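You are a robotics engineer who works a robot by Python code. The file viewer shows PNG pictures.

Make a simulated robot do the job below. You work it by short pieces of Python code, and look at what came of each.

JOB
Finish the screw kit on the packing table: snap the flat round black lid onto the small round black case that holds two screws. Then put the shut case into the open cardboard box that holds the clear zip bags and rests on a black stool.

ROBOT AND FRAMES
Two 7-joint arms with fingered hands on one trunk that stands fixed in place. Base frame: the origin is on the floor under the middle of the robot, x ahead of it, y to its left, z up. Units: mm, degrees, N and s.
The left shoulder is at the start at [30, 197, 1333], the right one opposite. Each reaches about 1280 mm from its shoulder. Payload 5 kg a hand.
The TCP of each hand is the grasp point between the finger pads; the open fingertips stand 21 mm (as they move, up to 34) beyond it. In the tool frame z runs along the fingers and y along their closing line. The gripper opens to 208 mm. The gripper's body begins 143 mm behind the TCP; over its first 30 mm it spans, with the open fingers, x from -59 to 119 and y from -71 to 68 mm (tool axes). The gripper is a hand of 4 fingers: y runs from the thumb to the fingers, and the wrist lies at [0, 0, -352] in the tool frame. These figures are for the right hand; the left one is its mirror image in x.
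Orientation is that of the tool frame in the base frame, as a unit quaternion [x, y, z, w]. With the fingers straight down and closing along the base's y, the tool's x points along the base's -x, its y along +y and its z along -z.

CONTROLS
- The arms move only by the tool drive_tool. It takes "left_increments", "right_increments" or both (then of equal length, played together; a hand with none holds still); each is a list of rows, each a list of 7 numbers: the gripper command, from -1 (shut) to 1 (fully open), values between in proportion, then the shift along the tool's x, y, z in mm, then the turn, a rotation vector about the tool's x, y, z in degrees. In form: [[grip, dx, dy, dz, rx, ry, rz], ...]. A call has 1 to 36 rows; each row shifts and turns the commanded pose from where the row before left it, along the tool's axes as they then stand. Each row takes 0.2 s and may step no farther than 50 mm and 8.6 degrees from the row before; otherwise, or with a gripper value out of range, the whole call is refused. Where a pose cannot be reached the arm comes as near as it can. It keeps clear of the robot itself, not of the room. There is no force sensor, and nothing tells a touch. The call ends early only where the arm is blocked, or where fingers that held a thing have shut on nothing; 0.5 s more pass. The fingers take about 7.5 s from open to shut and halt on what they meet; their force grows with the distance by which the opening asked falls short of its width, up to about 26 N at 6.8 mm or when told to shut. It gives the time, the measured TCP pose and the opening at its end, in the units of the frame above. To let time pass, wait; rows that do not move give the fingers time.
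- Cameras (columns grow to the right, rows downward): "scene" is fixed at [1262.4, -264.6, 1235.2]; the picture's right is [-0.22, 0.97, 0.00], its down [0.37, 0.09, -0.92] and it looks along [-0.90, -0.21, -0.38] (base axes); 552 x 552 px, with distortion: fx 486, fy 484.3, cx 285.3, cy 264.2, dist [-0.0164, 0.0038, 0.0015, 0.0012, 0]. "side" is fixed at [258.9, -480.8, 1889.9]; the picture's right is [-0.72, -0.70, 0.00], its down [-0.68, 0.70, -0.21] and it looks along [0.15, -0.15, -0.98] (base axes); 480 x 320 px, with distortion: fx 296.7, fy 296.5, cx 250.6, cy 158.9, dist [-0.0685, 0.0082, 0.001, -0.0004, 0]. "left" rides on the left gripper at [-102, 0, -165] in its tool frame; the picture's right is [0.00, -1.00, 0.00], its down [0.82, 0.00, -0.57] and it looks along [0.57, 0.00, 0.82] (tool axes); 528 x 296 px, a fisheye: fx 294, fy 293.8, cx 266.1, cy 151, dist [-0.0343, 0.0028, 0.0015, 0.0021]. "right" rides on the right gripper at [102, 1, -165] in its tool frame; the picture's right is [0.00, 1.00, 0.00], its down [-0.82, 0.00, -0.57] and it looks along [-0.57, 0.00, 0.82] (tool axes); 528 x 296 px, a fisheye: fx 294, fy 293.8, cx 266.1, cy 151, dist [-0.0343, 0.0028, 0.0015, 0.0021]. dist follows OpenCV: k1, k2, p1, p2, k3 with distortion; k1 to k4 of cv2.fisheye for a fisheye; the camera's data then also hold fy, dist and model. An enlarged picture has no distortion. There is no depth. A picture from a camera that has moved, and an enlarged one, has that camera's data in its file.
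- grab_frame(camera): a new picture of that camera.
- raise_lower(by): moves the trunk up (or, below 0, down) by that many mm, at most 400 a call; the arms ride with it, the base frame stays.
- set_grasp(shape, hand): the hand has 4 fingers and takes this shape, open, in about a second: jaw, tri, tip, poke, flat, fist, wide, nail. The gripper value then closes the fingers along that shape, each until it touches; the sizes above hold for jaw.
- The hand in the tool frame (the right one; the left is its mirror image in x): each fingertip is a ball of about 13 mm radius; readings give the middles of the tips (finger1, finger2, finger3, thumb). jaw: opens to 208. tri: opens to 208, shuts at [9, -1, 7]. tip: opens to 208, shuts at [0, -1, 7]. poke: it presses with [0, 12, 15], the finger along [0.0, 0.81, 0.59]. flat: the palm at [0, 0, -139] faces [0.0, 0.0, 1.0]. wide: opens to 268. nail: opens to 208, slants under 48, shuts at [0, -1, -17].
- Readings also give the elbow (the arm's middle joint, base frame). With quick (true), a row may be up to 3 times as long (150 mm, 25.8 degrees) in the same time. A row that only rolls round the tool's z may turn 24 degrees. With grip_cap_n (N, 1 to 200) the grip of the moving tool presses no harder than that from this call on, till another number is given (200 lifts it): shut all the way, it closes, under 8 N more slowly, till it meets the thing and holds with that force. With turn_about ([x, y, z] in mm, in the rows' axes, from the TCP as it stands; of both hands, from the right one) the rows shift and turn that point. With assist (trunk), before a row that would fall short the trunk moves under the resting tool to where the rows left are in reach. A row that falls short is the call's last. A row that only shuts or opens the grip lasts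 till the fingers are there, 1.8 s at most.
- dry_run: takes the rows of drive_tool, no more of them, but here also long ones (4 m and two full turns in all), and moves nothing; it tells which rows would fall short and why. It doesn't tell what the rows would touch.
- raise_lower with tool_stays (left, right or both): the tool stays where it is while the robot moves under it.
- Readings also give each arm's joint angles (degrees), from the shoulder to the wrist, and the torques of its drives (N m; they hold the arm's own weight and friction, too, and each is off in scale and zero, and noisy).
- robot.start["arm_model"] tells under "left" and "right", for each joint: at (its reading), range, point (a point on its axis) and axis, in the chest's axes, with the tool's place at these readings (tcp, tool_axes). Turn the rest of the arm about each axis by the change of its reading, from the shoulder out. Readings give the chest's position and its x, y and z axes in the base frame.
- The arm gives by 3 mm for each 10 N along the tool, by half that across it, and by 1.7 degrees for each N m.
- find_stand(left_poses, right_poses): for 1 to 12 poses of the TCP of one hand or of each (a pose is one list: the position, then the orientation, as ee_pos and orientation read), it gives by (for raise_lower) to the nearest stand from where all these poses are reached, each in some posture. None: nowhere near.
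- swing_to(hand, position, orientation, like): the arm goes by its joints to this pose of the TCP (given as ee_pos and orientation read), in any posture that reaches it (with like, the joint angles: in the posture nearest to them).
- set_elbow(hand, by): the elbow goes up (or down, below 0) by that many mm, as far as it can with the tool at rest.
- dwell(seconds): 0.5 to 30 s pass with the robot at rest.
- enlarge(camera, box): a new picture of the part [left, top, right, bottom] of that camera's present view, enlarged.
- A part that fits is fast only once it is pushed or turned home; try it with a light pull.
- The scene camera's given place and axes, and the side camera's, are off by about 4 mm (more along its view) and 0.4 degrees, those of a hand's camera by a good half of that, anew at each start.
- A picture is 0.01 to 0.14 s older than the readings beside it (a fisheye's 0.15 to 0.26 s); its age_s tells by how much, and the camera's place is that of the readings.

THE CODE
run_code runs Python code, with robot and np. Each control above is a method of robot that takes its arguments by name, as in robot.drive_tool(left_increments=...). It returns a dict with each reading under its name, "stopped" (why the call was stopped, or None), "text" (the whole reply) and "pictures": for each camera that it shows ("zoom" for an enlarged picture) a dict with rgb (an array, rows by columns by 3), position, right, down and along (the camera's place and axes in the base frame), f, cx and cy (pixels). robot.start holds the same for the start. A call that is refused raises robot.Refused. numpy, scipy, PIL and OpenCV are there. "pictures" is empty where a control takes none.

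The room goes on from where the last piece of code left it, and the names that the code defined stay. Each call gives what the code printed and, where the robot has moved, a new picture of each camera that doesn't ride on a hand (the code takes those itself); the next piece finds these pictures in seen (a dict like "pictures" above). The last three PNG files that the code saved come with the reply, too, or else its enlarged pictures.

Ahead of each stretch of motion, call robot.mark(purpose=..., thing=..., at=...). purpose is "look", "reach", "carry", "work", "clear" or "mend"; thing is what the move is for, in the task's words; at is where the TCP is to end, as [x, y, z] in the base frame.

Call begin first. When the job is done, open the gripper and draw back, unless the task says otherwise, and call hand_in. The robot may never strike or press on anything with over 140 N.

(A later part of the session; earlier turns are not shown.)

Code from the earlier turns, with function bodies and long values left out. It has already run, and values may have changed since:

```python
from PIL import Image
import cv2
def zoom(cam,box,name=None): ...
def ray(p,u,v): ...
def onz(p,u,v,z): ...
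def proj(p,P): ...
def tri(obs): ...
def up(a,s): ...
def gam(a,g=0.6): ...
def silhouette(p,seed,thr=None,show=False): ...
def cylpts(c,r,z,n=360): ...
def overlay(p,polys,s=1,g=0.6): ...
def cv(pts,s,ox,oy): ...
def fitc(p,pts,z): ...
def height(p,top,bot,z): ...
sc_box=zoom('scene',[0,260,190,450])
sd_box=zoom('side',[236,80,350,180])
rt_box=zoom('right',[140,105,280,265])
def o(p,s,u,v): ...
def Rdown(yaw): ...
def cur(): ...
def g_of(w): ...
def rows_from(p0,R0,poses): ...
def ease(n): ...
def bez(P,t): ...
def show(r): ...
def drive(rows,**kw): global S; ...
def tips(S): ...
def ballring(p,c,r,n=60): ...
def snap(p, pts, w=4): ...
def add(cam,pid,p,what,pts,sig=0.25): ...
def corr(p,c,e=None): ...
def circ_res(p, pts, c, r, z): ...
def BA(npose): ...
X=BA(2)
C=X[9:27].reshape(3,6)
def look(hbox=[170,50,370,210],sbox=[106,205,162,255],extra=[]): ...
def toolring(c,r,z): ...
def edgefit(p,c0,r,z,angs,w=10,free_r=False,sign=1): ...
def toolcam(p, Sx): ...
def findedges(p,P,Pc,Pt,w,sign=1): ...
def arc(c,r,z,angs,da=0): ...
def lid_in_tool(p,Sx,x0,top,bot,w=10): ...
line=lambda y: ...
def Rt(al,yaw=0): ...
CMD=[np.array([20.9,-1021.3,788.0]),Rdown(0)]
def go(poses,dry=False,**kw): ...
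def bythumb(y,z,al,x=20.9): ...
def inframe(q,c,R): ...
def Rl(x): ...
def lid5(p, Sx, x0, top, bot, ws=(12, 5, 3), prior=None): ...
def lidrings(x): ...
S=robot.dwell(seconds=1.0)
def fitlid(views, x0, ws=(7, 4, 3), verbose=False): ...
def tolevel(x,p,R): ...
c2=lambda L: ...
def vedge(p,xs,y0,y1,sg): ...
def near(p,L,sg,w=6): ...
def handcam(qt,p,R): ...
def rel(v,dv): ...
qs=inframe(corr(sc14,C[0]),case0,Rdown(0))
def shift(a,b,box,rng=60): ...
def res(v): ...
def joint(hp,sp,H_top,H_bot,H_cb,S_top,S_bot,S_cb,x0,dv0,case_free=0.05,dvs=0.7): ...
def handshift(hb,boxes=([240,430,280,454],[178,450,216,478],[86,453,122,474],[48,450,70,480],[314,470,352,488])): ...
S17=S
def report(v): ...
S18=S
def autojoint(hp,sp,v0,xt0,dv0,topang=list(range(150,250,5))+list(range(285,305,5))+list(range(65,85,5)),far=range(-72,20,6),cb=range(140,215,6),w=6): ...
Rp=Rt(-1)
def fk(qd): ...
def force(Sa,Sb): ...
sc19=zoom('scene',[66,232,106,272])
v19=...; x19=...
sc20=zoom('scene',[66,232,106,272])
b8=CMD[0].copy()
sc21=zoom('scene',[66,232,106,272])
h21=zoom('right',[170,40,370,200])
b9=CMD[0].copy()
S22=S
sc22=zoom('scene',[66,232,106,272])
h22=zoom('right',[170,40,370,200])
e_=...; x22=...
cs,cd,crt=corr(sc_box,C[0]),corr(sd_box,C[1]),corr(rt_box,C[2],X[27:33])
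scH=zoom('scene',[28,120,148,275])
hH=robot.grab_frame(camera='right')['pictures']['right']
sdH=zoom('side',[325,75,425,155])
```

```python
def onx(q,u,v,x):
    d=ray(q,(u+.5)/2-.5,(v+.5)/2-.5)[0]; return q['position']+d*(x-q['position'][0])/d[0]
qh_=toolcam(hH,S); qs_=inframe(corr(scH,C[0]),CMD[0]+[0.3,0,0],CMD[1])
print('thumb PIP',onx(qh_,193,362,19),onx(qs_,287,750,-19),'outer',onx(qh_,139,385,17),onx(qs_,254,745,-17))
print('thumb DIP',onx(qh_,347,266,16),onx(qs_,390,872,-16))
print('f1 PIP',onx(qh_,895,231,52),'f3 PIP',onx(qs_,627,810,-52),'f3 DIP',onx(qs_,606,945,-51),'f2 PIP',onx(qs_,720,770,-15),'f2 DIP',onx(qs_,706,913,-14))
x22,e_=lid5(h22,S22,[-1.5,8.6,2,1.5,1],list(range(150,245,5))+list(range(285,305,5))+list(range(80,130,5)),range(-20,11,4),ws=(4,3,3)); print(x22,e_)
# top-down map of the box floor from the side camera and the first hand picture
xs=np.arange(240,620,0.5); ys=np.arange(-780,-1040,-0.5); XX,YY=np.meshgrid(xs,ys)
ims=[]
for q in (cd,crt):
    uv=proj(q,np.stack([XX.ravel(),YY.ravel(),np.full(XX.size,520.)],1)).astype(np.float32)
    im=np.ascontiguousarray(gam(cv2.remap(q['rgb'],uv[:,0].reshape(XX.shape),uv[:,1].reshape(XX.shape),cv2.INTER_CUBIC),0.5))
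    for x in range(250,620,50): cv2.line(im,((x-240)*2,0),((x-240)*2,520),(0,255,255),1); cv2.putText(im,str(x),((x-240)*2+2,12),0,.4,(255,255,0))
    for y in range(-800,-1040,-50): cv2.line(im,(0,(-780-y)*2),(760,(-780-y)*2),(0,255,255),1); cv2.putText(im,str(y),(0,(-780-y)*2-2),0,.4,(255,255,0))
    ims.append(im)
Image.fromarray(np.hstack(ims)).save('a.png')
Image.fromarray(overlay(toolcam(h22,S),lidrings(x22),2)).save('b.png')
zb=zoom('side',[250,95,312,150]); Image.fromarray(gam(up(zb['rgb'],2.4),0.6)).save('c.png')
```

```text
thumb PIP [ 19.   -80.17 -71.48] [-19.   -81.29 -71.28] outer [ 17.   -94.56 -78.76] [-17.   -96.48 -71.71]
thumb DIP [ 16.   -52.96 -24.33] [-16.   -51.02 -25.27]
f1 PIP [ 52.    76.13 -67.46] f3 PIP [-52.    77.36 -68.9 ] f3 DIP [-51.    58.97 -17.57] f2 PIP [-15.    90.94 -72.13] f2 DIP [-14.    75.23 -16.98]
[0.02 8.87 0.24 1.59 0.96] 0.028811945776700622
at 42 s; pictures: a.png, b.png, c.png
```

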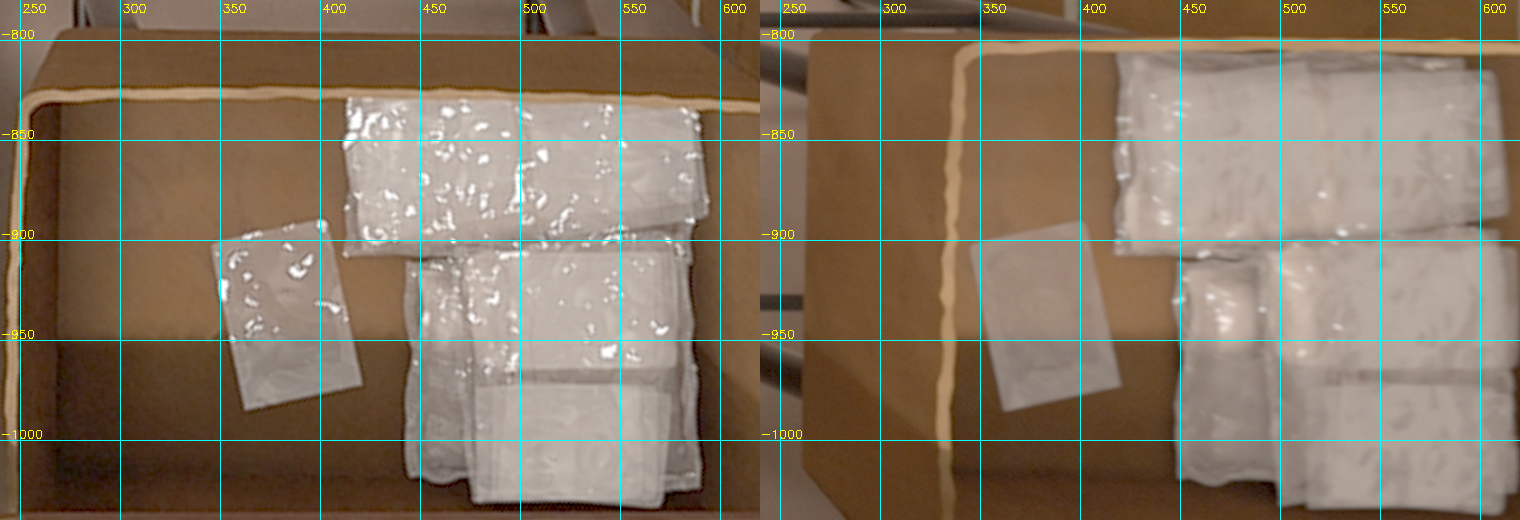

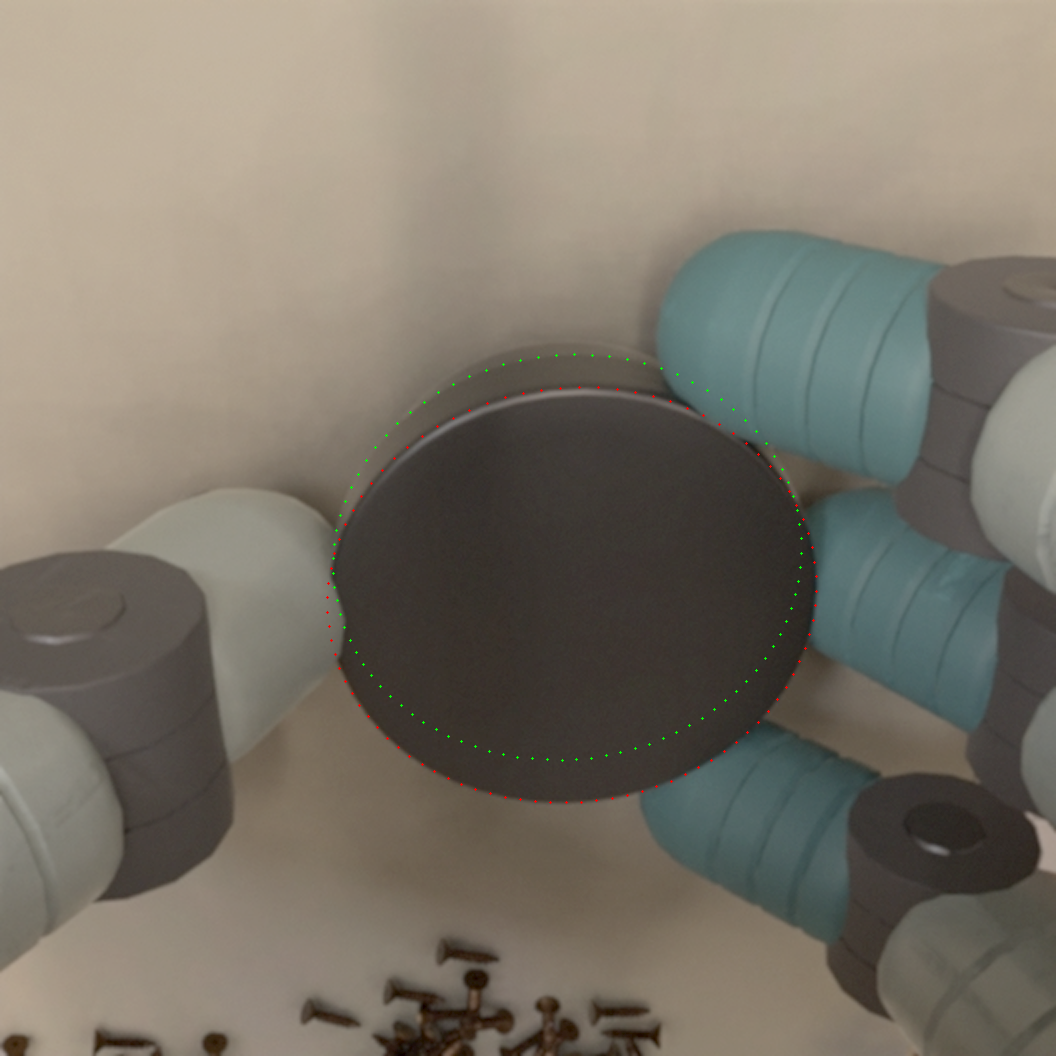

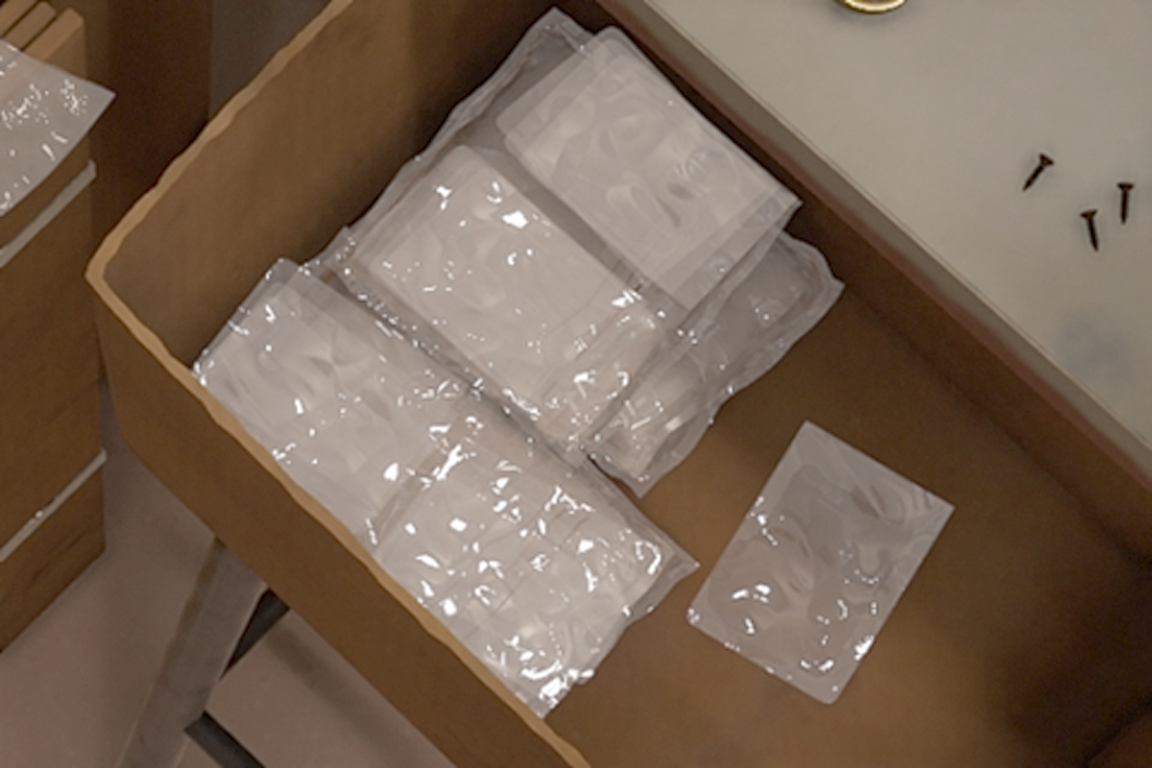

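```python
from scipy.interpolate import CubicSpline, PchipInterpolator
b10=CMD[0].copy()
W=np.array([list(b10)+[0],[226,-1026,803,-3],[262,-968,820,-28],[345,-895,815,-64],[420,-868,780,-87],[444,-866,720,-90],[446,-866,660,-90],[446,-866,600,-90]],float)
sL=np.r_[0,np.cumsum(np.linalg.norm(np.diff(W[:,:3],axis=0),axis=1))]; sp=PchipInterpolator(sL/sL[-1],W)
poses=[(w[:3],Rt(-1-0.3*t,w[3]),-1) for t in ease(22) for w in [sp(t)]]
# clearance check of the hand's outline against table and box rim
HP=np.array([[x,y,z] for x in (-53,53) for y,z in ((30,24),(75,-17),(106,-72),(60,-139))]+[[x,y,z] for x in (-19,19) for y,z in ((-50,22),(-97,-71),(-71,-150))]+[[x,y,z] for x in (-63,63) for y in (-45,68) for z in (-143,-221)]+[[119,0,-145],[0,9,26]],float)
for p,R,_ in poses:
    Q=p+R.apply(HP); dt=np.hypot(np.maximum(Q[:,1]+951,0),np.maximum(np.maximum(Q[:,2]-751,720-Q[:,2]),0)).min()
    low=Q[Q[:,2]<660]; db=min((-797-low[:,1]).min(),(low[:,0]-262).min(),(590-low[:,0]).min()) if len(low) else None
    print(p.round(0),round(dt),db and round(db))
robot.mark(purpose='carry',thing='shut case',at=[446,-866,561])
r=go(poses)
if r:
    S23=S
    h23=robot.grab_frame(camera='right')['pictures']['right']; h23z=zoom('right',[130,0,400,230]); sc23=zoom('scene',[0,270,170,440]); sd23=zoom('side',[236,80,350,180])
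    Image.fromarray(gam(up(h23z['rgb'],2))).save('a.png');Image.fromarray(gam(up(sc23['rgb'],2),.5)).save('b.png');Image.fromarray(gam(up(sd23['rgb'],2))).save('c.png')
```

```text
[  223. -1035.   784.] 7 None
[  224. -1032.   793.] 16 None
[  226. -1026.   803.] 26 None
[  231. -1015.   810.] 33 None
[ 242. -996.  816.] 39 None
[ 257. -974.  820.] 43 None
[ 274. -954.  820.] 43 None
[ 295. -932.  819.] 45 None
[ 320. -911.  817.] 43 None
[ 346. -895.  815.] 45 None
[ 376. -881.  807.] 42 None
[ 406. -871.  792.] 35 None
[ 425. -867.  773.] 32 None
[ 439. -866.  744.] 32 None
[ 444. -866.  714.] 32 None
[ 446. -866.  687.] 34 None
[ 446. -866.  663.] 32 16
[ 446. -866.  642.] 32 16
[ 446. -866.  624.] 27 16
[ 446. -866.  611.] 22 16
[ 446. -866.  603.] 22 16
[ 446. -866.  600.] 22 16
Traceback (most recent call last):
  File "code47", line 14, in <module>
    r=go(poses)
  File "code21", line 9, in go
    r=drive(rows,**kw)
  File "code8", line 13, in drive
    r=robot.drive_tool(right_increments=rows,**kw); S=r; LOG.append(r); show(r); return r
Refused: row 6 steps farther than a row can; nothing moved
at 42 s; pictures: scene, side
```

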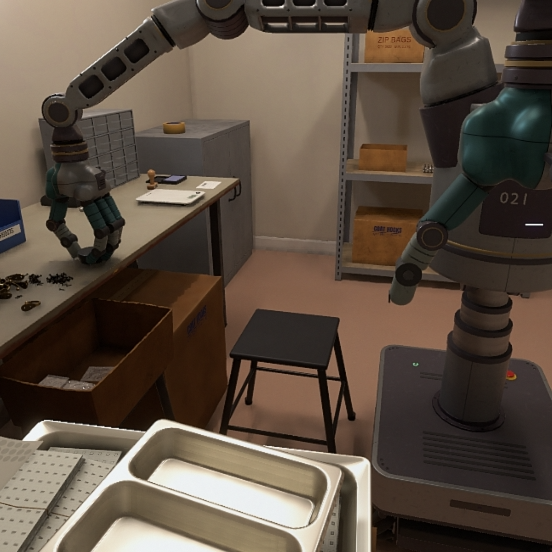

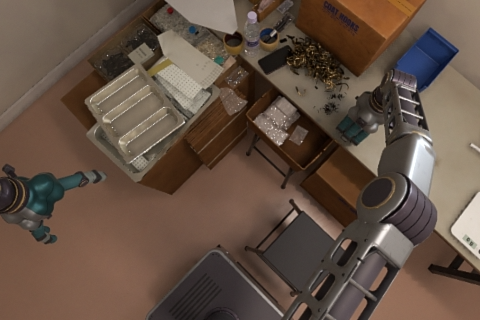

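```python
W[:,3]=[0,-7,-30,-61,-85,-90,-90,-90]; sp=PchipInterpolator(sL/sL[-1],W)
poses=[(w[:3],Rt(-1-0.3*t,w[3]),-1) for t in ease(27) for w in [sp(t)]]
rw=np.array(rows_from(CMD[0],CMD[1],poses)); print(np.linalg.norm(rw[:,1:4],axis=1).max(),np.linalg.norm(rw[:,4:],axis=1).max())
robot.mark(purpose='carry',thing='shut case',at=[446,-866,561])
r=go(poses)
if r:
    S23=S
    h23=robot.grab_frame(camera='right')['pictures']['right']; h23z=zoom('right',[130,0,400,230]); sc23=zoom('scene',[0,270,170,440]); sd23=zoom('side',[236,80,350,180])
    Image.fromarray(gam(up(h23z['rgb'],2))).save('a.png');Image.fromarray(gam(up(sc23['rgb'],2),.5)).save('b.png');Image.fromarray(gam(up(sd23['rgb'],2))).save('c.png')
```

```text
29.36710817664561 8.574367998360884
stopped None
clock 47.9
right_ee_pos [446.3, -865.6, 600.8]
right_orientation [0.706, 0.709, 0.009, 0.007]
right_width 50.8
right_fingertips [[37.2, 30.4, 6.1], [0.4, 50.2, 10.3], [-36.9, 32.5, 7.1], [0.6, -36.4, 4.2]]
right_joint angles [60.6, 73.5, -2.7, 51.7, -9.5, 36.8, -54.8]
right_joint torques [-9.91, -54.59, 0.94, -11.18, -0.19, 0.0, 0.45]
chest position [4.4, -5.3, 1331.4]
cmd [ 446. -866.  600.]
at 48 s; pictures: scene, side, a.png, b.png, c.png
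```

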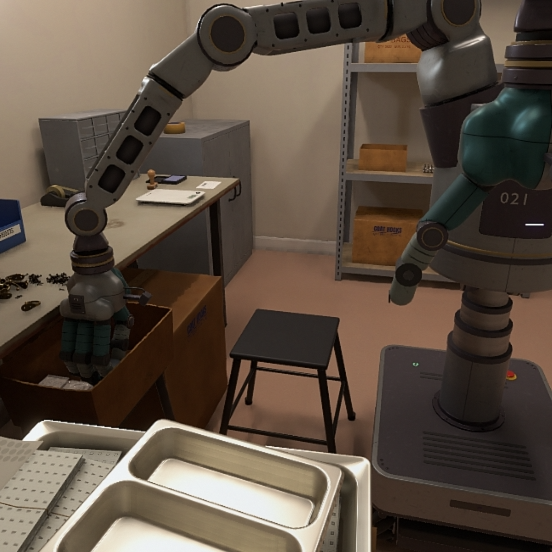

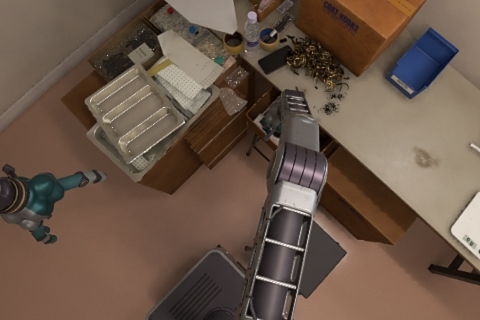

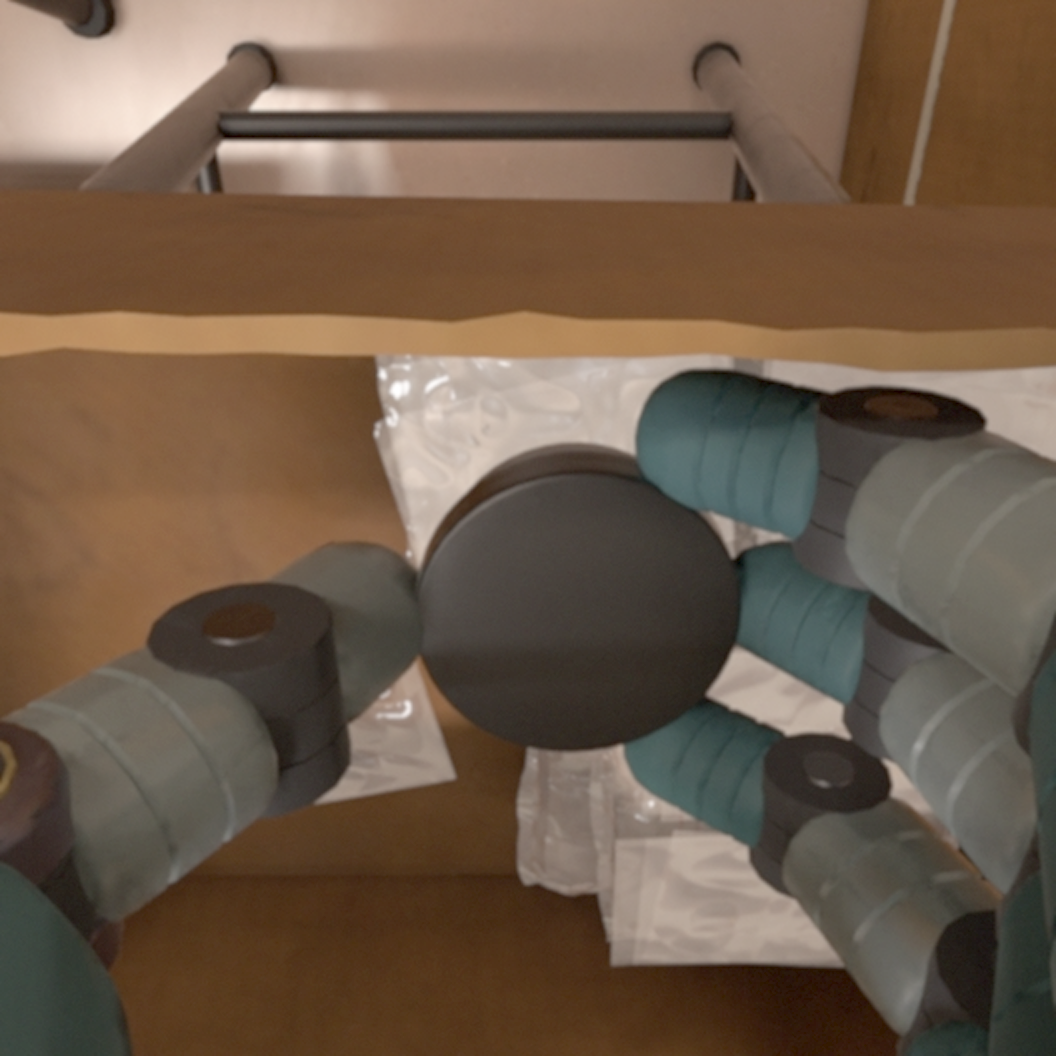

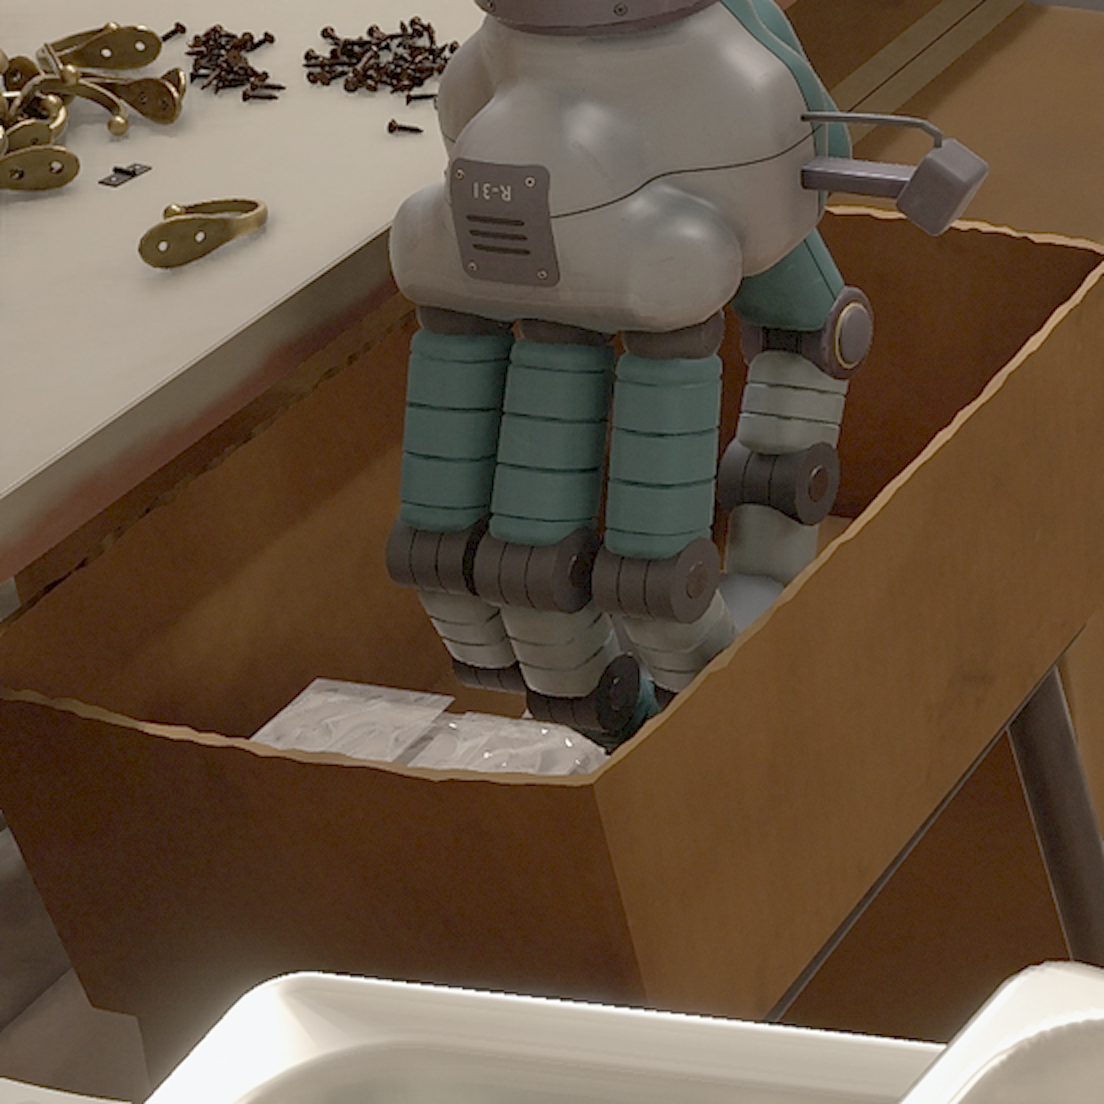

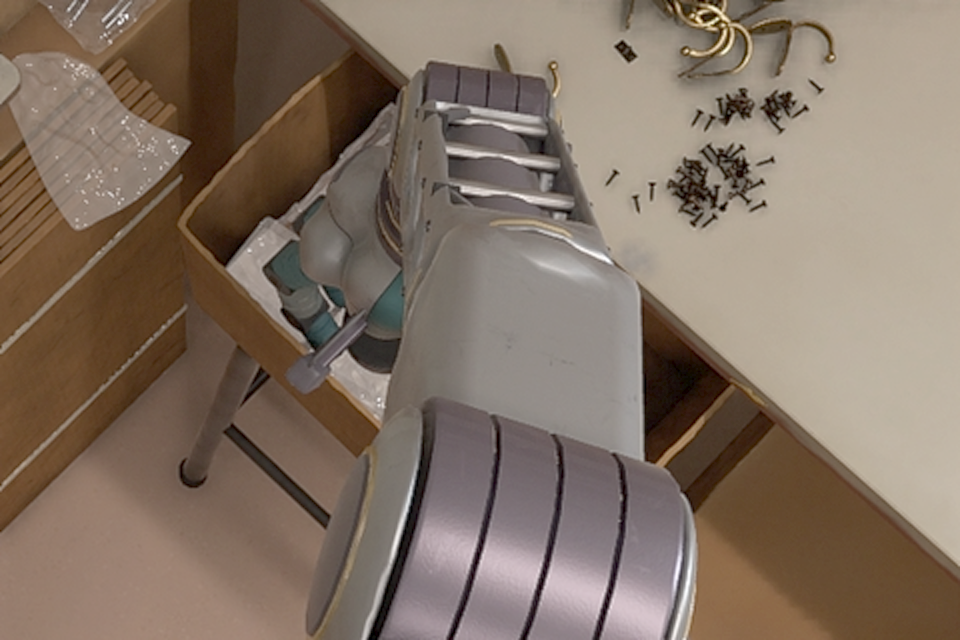

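```python
h23b=zoom('right',[190,60,360,180]); qb=handcam(toolcam(h23b,S),CMD[0],CMD[1]); qz=corr(zb,C[1])
def rect(q,z,x0=400,x1=540,y0=-800,y1=-920,s=4,g=1.6):
    xs=np.arange(x0,x1,1/s); ys=np.arange(y0,y1,-1/s); XX,YY=np.meshgrid(xs,ys)
    uv=proj(q,np.stack([XX.ravel(),YY.ravel(),np.full(XX.size,float(z))],1)).astype(np.float32)
    im=cv2.remap(q['rgb'],uv[:,0].reshape(XX.shape),uv[:,1].reshape(XX.shape),cv2.INTER_CUBIC).astype(float)
    hi=np.percentile(im,90); im=np.ascontiguousarray((255*np.clip(im/hi/1.15,0,1)**g).astype(np.uint8))
    for x in range(x0,x1,20): cv2.line(im,((x-x0)*s,0),((x-x0)*s,1000),(0,255,255),1); cv2.putText(im,str(x),((x-x0)*s+2,12),0,.4,(255,0,0))
    for y in range(y0,y1,-20): cv2.line(im,(0,(y0-y)*s),(1000,(y0-y)*s),(0,255,255),1); cv2.putText(im,str(y),(0,(y0-y)*s-2),0,.4,(255,255,0))
    return im
Image.fromarray(np.hstack([rect(qb,540),rect(qz,540),rect(crt,540)])).save('a.png')
Image.fromarray(up(h23b['rgb'],2)).save('b.png')
qa=handcam(toolcam(h23z,S),CMD[0],CMD[1]); print(onz(qa,456/2,778/2,520.5),'expected 419.8,-972.3')
print(lid5(zoom('right',[170,40,370,200]),S,x22,list(range(150,245,5))+list(range(285,305,5))+list(range(80,130,5)),range(-20,11,4),ws=(3,3,3)))
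```

```text
[ 421.53 -974.28  520.5 ] expected 419.8,-972.3
(array([0.05, 8.88, 0.39, 1.74, 0.7 ]), np.float64(0.052293387885036464))
at 48 s; pictures: a.png, b.png
```

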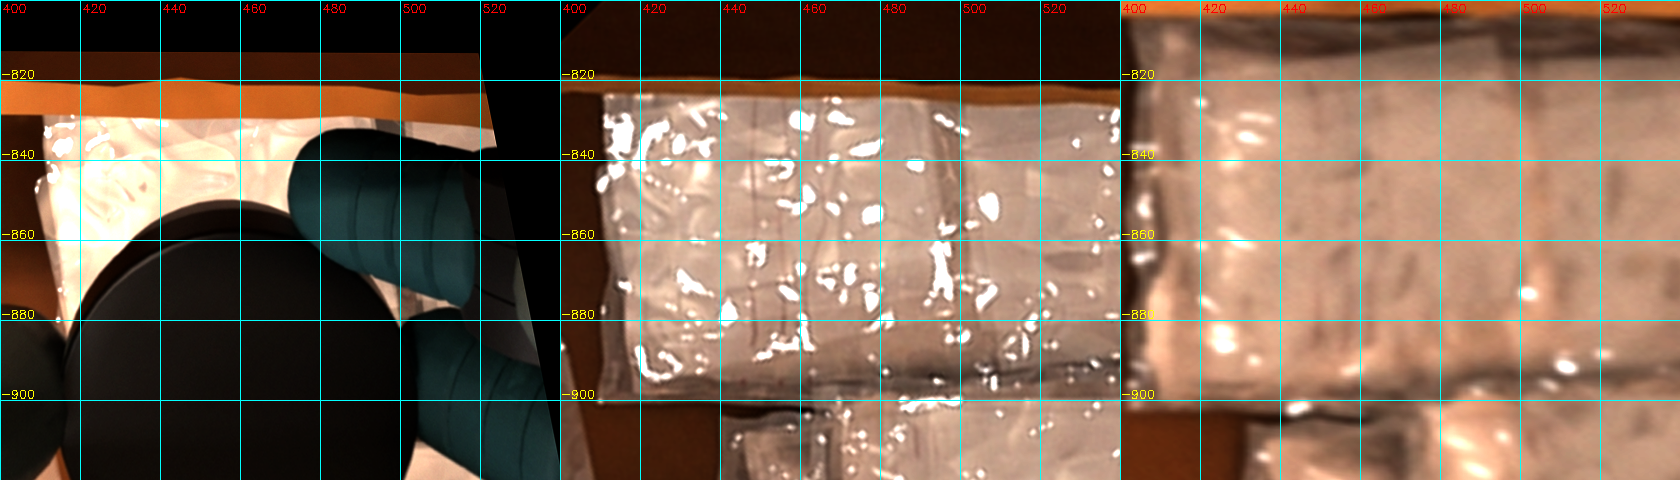

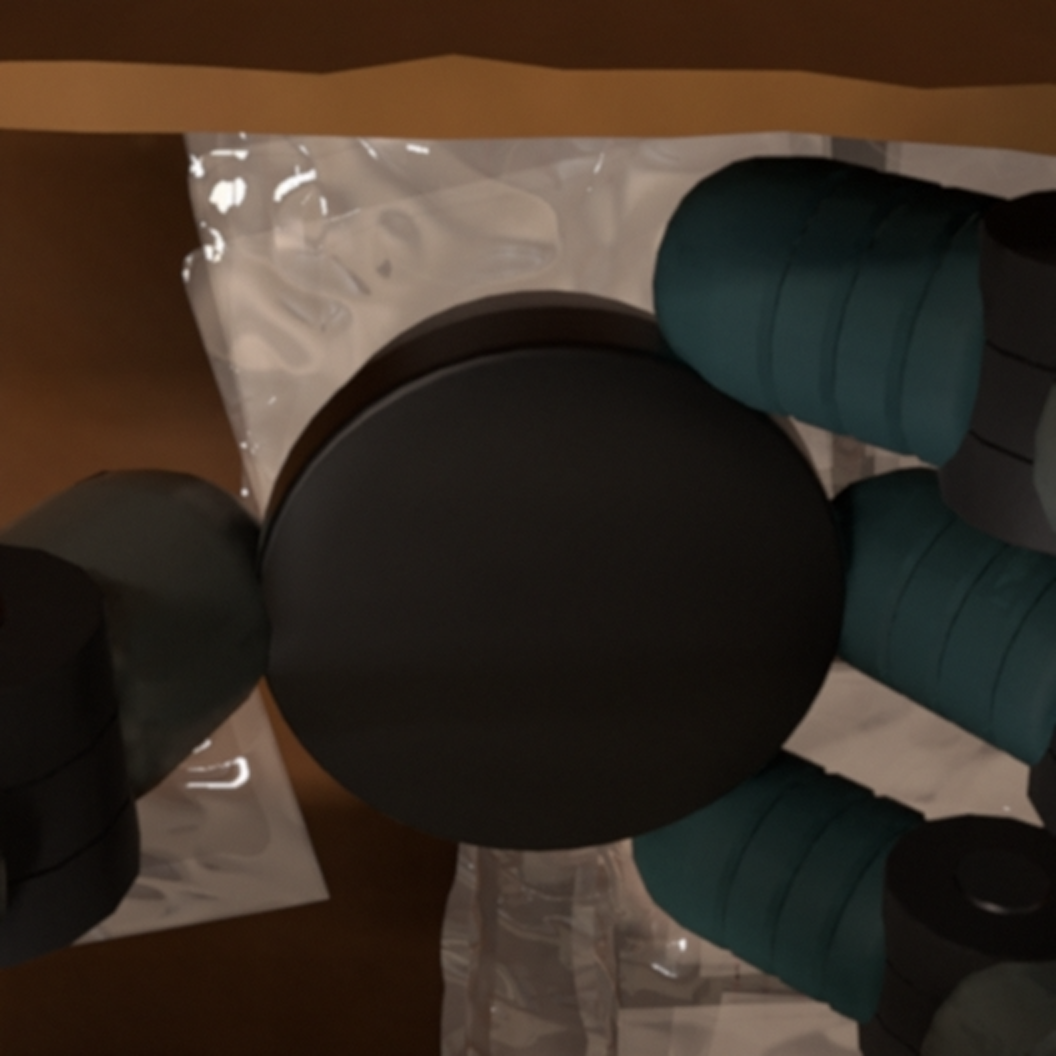

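```python
Rb=CMD[1]
robot.mark(purpose='carry',thing='shut case',at=[446,-865.5,567])
r=go([([446,-865.5,z],Rb,-1) for z in (594,585,577,572,569,567)])
S24=S
print('force on hand',force([S23],S))
h24=zoom('right',[190,60,360,180]); sc24=zoom('scene',[0,270,170,440])
Image.fromarray(gam(up(h24['rgb'],2),0.7)).save('a.png');Image.fromarray(gam(up(sc24['rgb'],2),.5)).save('b.png')
```

```text
stopped None
clock 49.6
right_ee_pos [448.0, -865.4, 568.1]
right_orientation [0.706, 0.708, 0.009, 0.012]
right_width 49.4
right_fingertips [[37.8, 30.3, 6.7], [0.0, 49.7, 10.1], [-36.4, 30.8, 6.5], [0.2, -36.8, 4.6]]
right_joint angles [61.2, 77.6, -2.4, 47.1, -9.4, 36.7, -55.2]
right_joint torques [-7.54, -51.41, -0.32, -9.17, -0.4, -0.45, 0.48]
chest position [3.9, -4.9, 1331.3]
cmd [ 446.  -865.5  567. ]
force on hand [0.4  1.67 6.46]
at 50 s; pictures: scene, side, a.png, b.png
```

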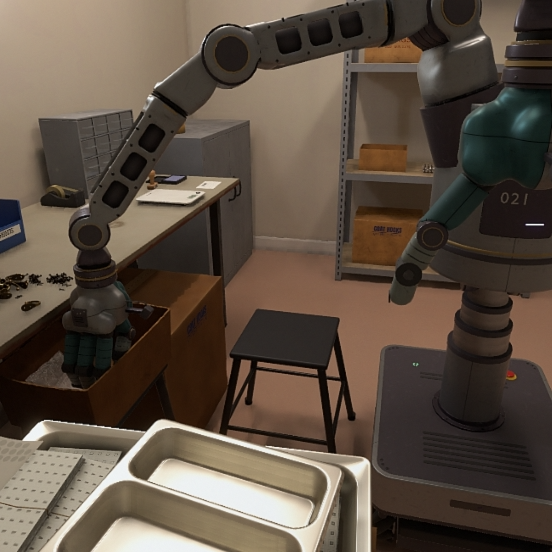

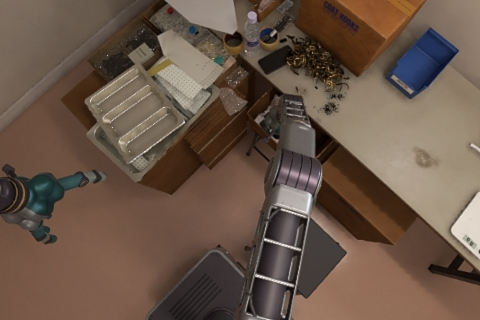

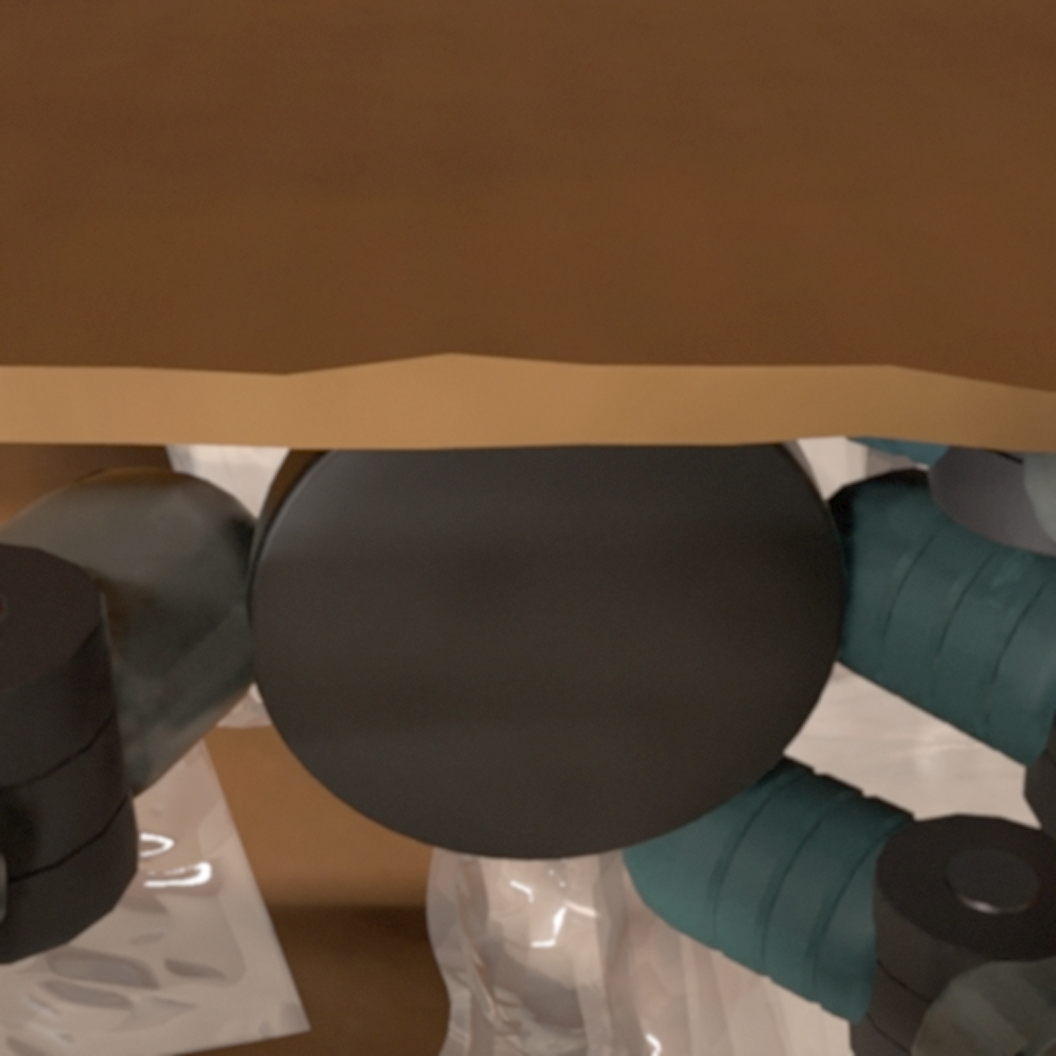

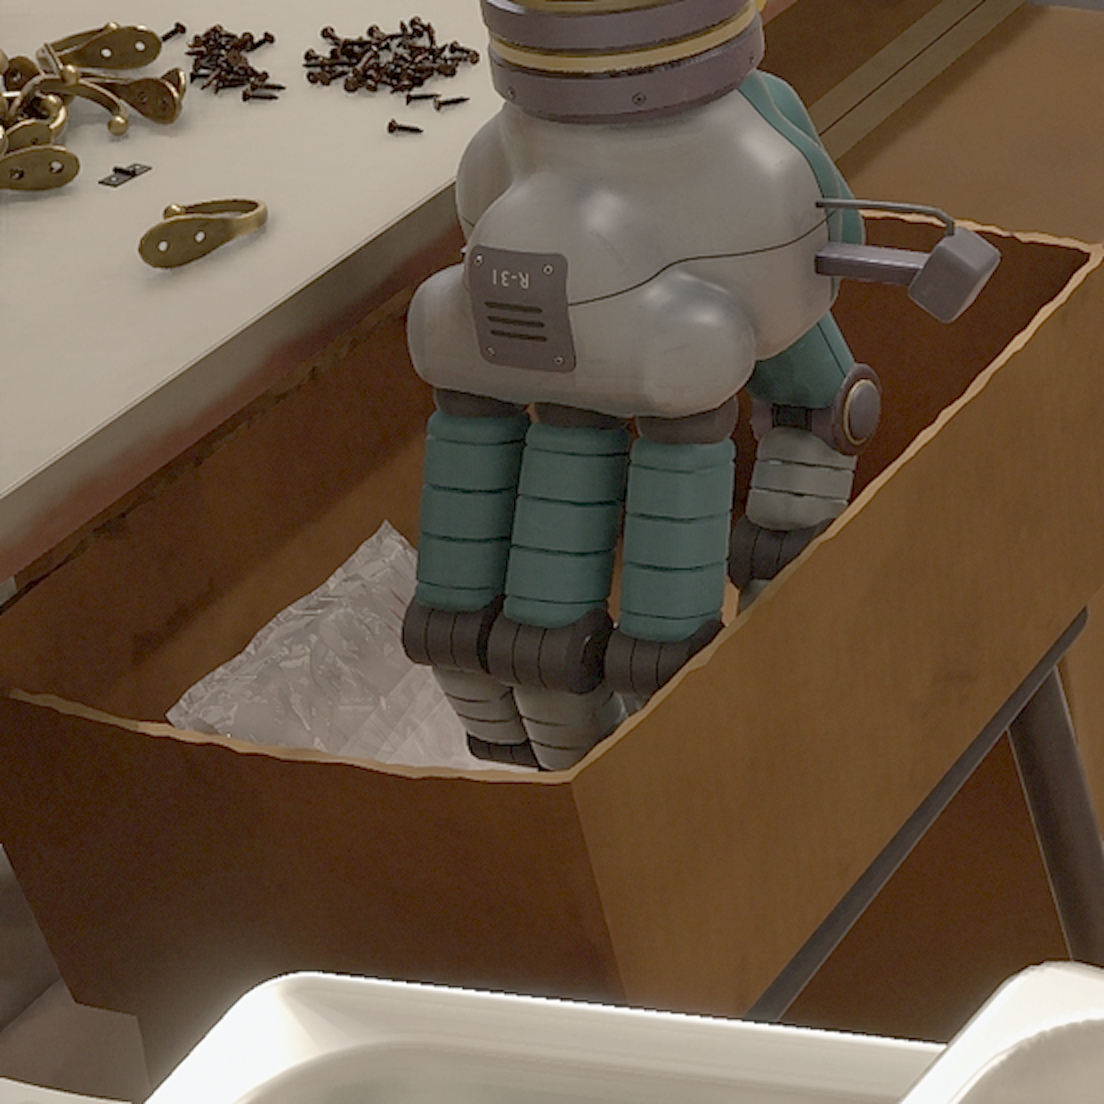

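```python
h24w=robot.grab_frame(camera='right')['pictures']['right']; h24z=zoom('right',[200,130,400,296]); sc24=zoom('scene',[0,270,170,440]); sc24z=zoom('scene',[15,335,105,400]); sd24=zoom('side',[240,82,310,150])
c1,c2_=corr(sc23,C[0]),corr(sc24,C[0])
print('box corner before/after',onz(c1,592/2,782/2,653),onz(c2_,569/2,779/2,653),onz(c2_,1100/2,249/2,653))
q=handcam(toolcam(h24z,S),CMD[0]+[0,0,1.5],CMD[1])
# epipolar lines of the raised corners
L=[np.array([onz(c2_,u/2,v/2,z) for z in range(560,651,10)]) for u,v in ((386,521),(166,716))]; print(L)
Image.fromarray(overlay(q,L,2,0.7)).save('a.png')
Image.fromarray(gam(up(sc24z['rgb'],1.8),.5)).save('b.png')
Image.fromarray(np.vstack([gam(up(h24w['rgb'],2)),gam(cv2.resize(sd24['rgb'],(1056,704)))])).save('c.png')
```

```text
box corner before/after [ 599.27 -801.    653.  ] [ 599.54 -808.51  653.  ] [ 253.16 -801.89  653.  ]
[array([[  366.13, -1061.27,   560.  ],
       [  379.35, -1049.49,   570.  ],
       [  392.58, -1037.72,   580.  ],
       [  405.8 , -1025.94,   590.  ],
       [  419.02, -1014.17,   600.  ],
       [  432.25, -1002.39,   610.  ],
       [  445.47,  -990.61,   620.  ],
       [  458.69,  -978.84,   630.  ],
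       [  471.92,  -967.06,   640.  ],
       [  485.14,  -955.28,   650.  ]]), array([[  494.47, -1056.22,   560.  ],
       [  505.79, -1044.52,   570.  ],
       [  517.11, -1032.82,   580.  ],
       [  528.43, -1021.12,   590.  ],
       [  539.75, -1009.41,   600.  ],
       [  551.07,  -997.71,   610.  ],
       [  562.39,  -986.01,   620.  ],
       [  573.71,  -974.31,   630.  ],
       [  585.03,  -962.61,   640.  ],
       [  596.35,  -950.91,   650.  ]])]
at 50 s; pictures: a.png, b.png, c.png
```

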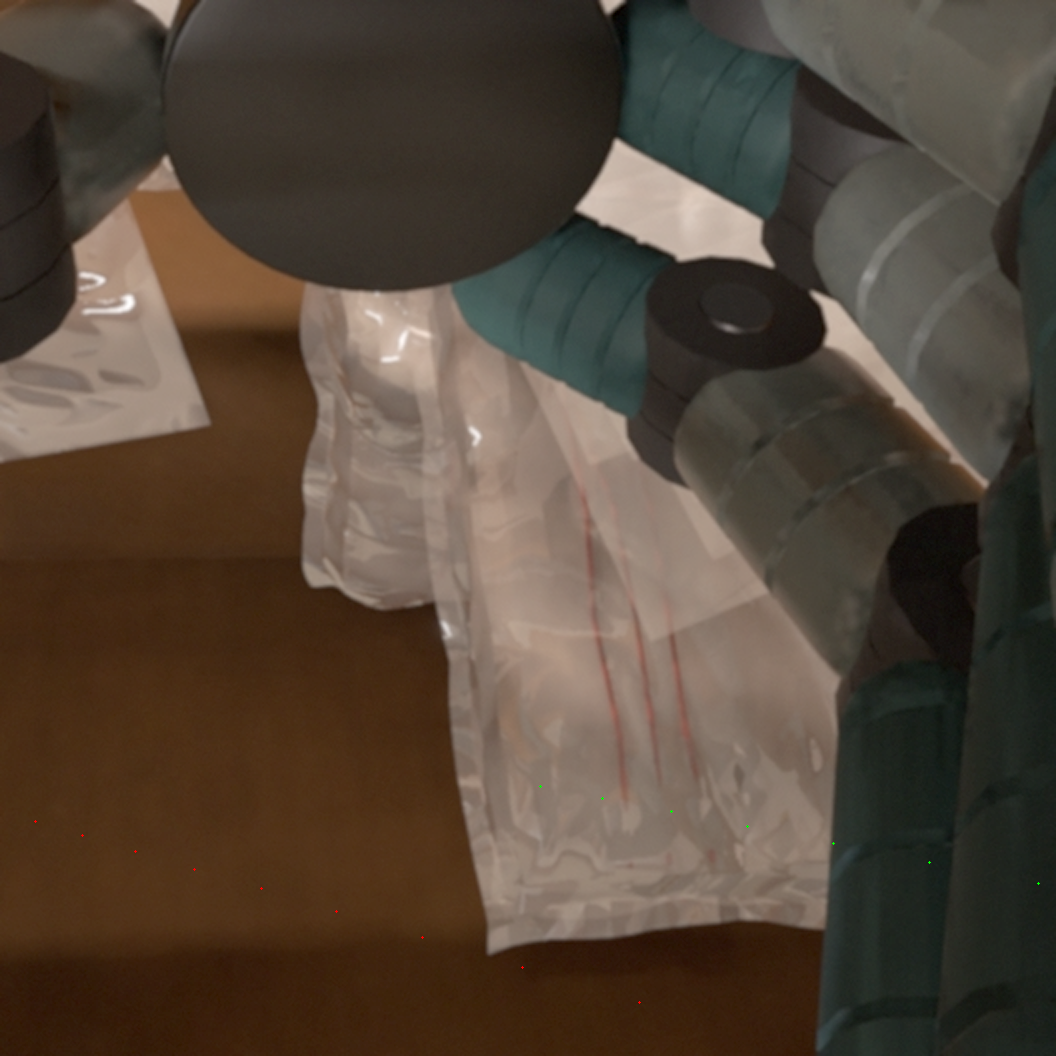

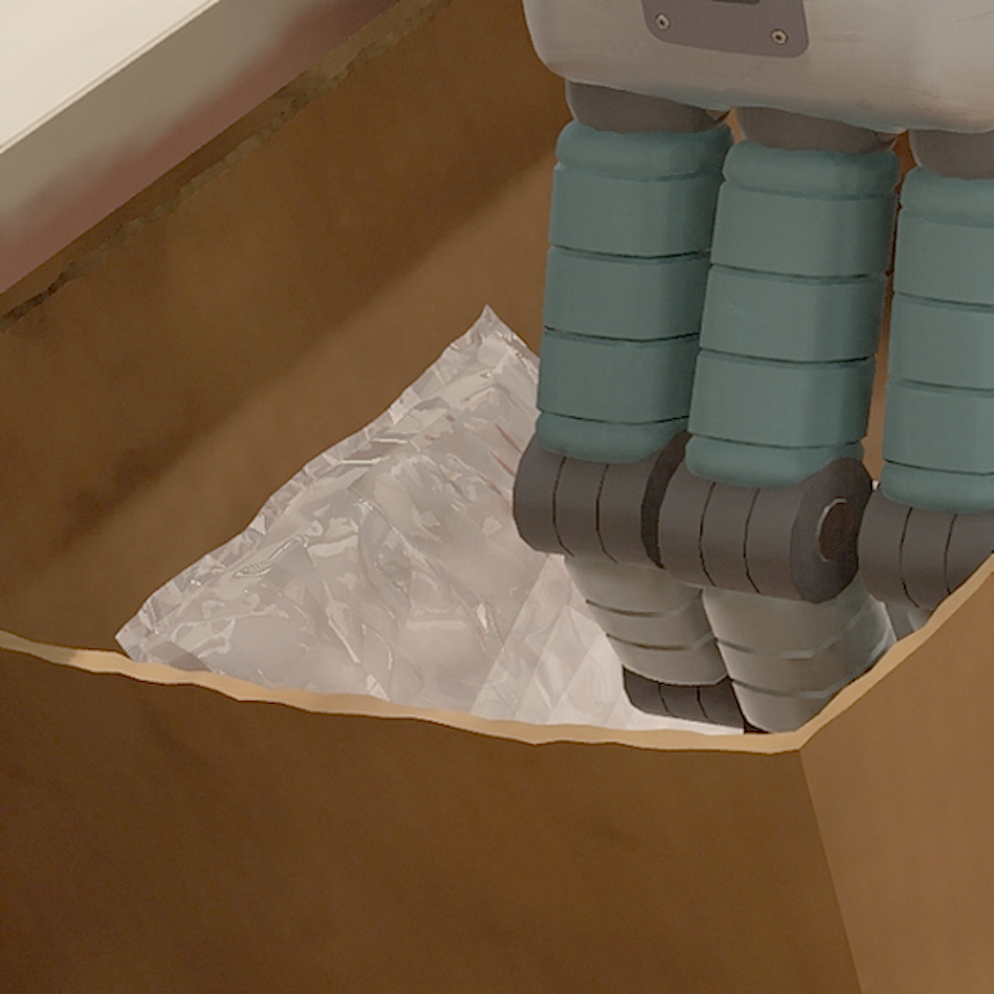

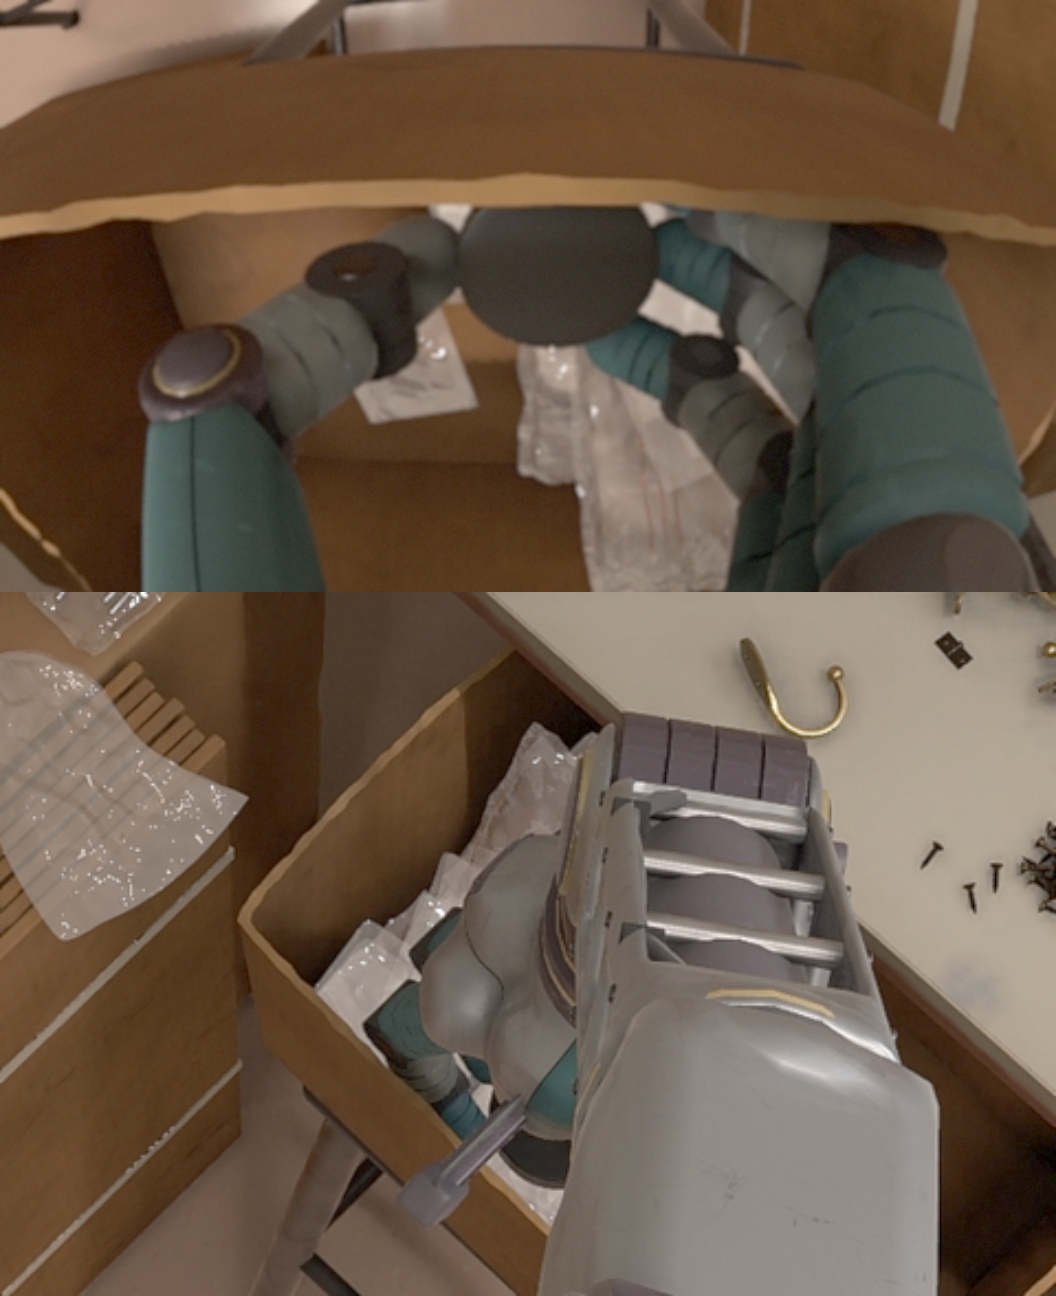

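```python
A_,e_=tri([o(q,2,488,954),o(c2_,2,386,521)]); print(A_,e_)
qd=corr(sd24,C[1]); B_,e_=tri([o(qd,2.2,535,722-592),o(c2_,2,166,716)]); print(B_,e_)
for uv in ((650,638),(770,594),(588,465),(720,558),(510,625),(420,400),(415,300)):
    print(uv,[onz(q,uv[0]/2,uv[1]/2,z).round(0).tolist() for z in (550,570,590,610)])
# where things were before
print('before: far bag corner',tri([o(qa,2,612,964),o(c1,2,317,678),o(qz,2.4,802,203)]))
print('before: far bag near corner',tri([o(qa,2,616,841),o(c1,2,456,697),o(qz,2.4,688,308)]))
print('before: pack corner',tri([o(qa,2,607,940),o(crt,2,346,553)]))
Image.fromarray(np.hstack([rect(qa,561,430,610,-880,-1040,3),rect(qz,561,430,610,-880,-1040,3),rect(crt,561,430,610,-880,-1040,3)])).save('a.png')
hz=zoom('right',[270,120,400,270]); im=hz['rgb'].astype(float); Image.fromarray(up((255*np.clip((im-50)/140,0,1)).astype(np.uint8),2)).save('b.png')
im=h23z['rgb'][340:528,240:528].astype(float); Image.fromarray(up((255*np.clip((im-40)/150,0,1)).astype(np.uint8),4)).save('c.png')
```

```text
[ 467.59 -971.03  636.61] [np.float64(0.27979254176758794), np.float64(0.27979254176748486)]
[ 577.6  -970.34  633.6 ] [np.float64(0.07021970139165666), np.float64(0.07021970139122828)]
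(650, 638) [[517.0, -1015.0, 550.0], [509.0, -988.0, 570.0], [501.0, -960.0, 590.0], [492.0, -932.0, 610.0]]
(770, 594) [[541.0, -1001.0, 550.0], [530.0, -975.0, 570.0], [519.0, -949.0, 590.0], [508.0, -923.0, 610.0]]
(588, 465) [[497.0, -960.0, 550.0], [491.0, -938.0, 570.0], [485.0, -917.0, 590.0], [479.0, -895.0, 610.0]]
(720, 558) [[528.0, -989.0, 550.0], [519.0, -964.0, 570.0], [509.0, -939.0, 590.0], [500.0, -915.0, 610.0]]
(510, 625) [[485.0, -1010.0, 550.0], [481.0, -983.0, 570.0], [476.0, -956.0, 590.0], [471.0, -929.0, 610.0]]
(420, 400) [[463.0, -942.0, 550.0], [461.0, -922.0, 570.0], [458.0, -903.0, 590.0], [456.0, -883.0, 610.0]]
(415, 300) [[461.0, -917.0, 550.0], [459.0, -900.0, 570.0], [457.0, -883.0, 590.0], [455.0, -867.0, 610.0]]
before: far bag corner (array([  470.09, -1011.86,   567.04]), [np.float64(1.7996666930709833), np.float64(0.410523397994846), np.float64(1.878668947415091)])
before: far bag near corner (array([ 470.12, -955.93,  568.26]), [np.float64(1.0610039179016584), np.float64(1.0621761469382476), np.float64(0.10193147050504155)])
before: pack corner (array([  472.09, -1013.3 ,   560.21]), [np.float64(2.569705777349924), np.float64(2.5697057773499603)])
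at 50 s; pictures: a.png, b.png, c.png
```

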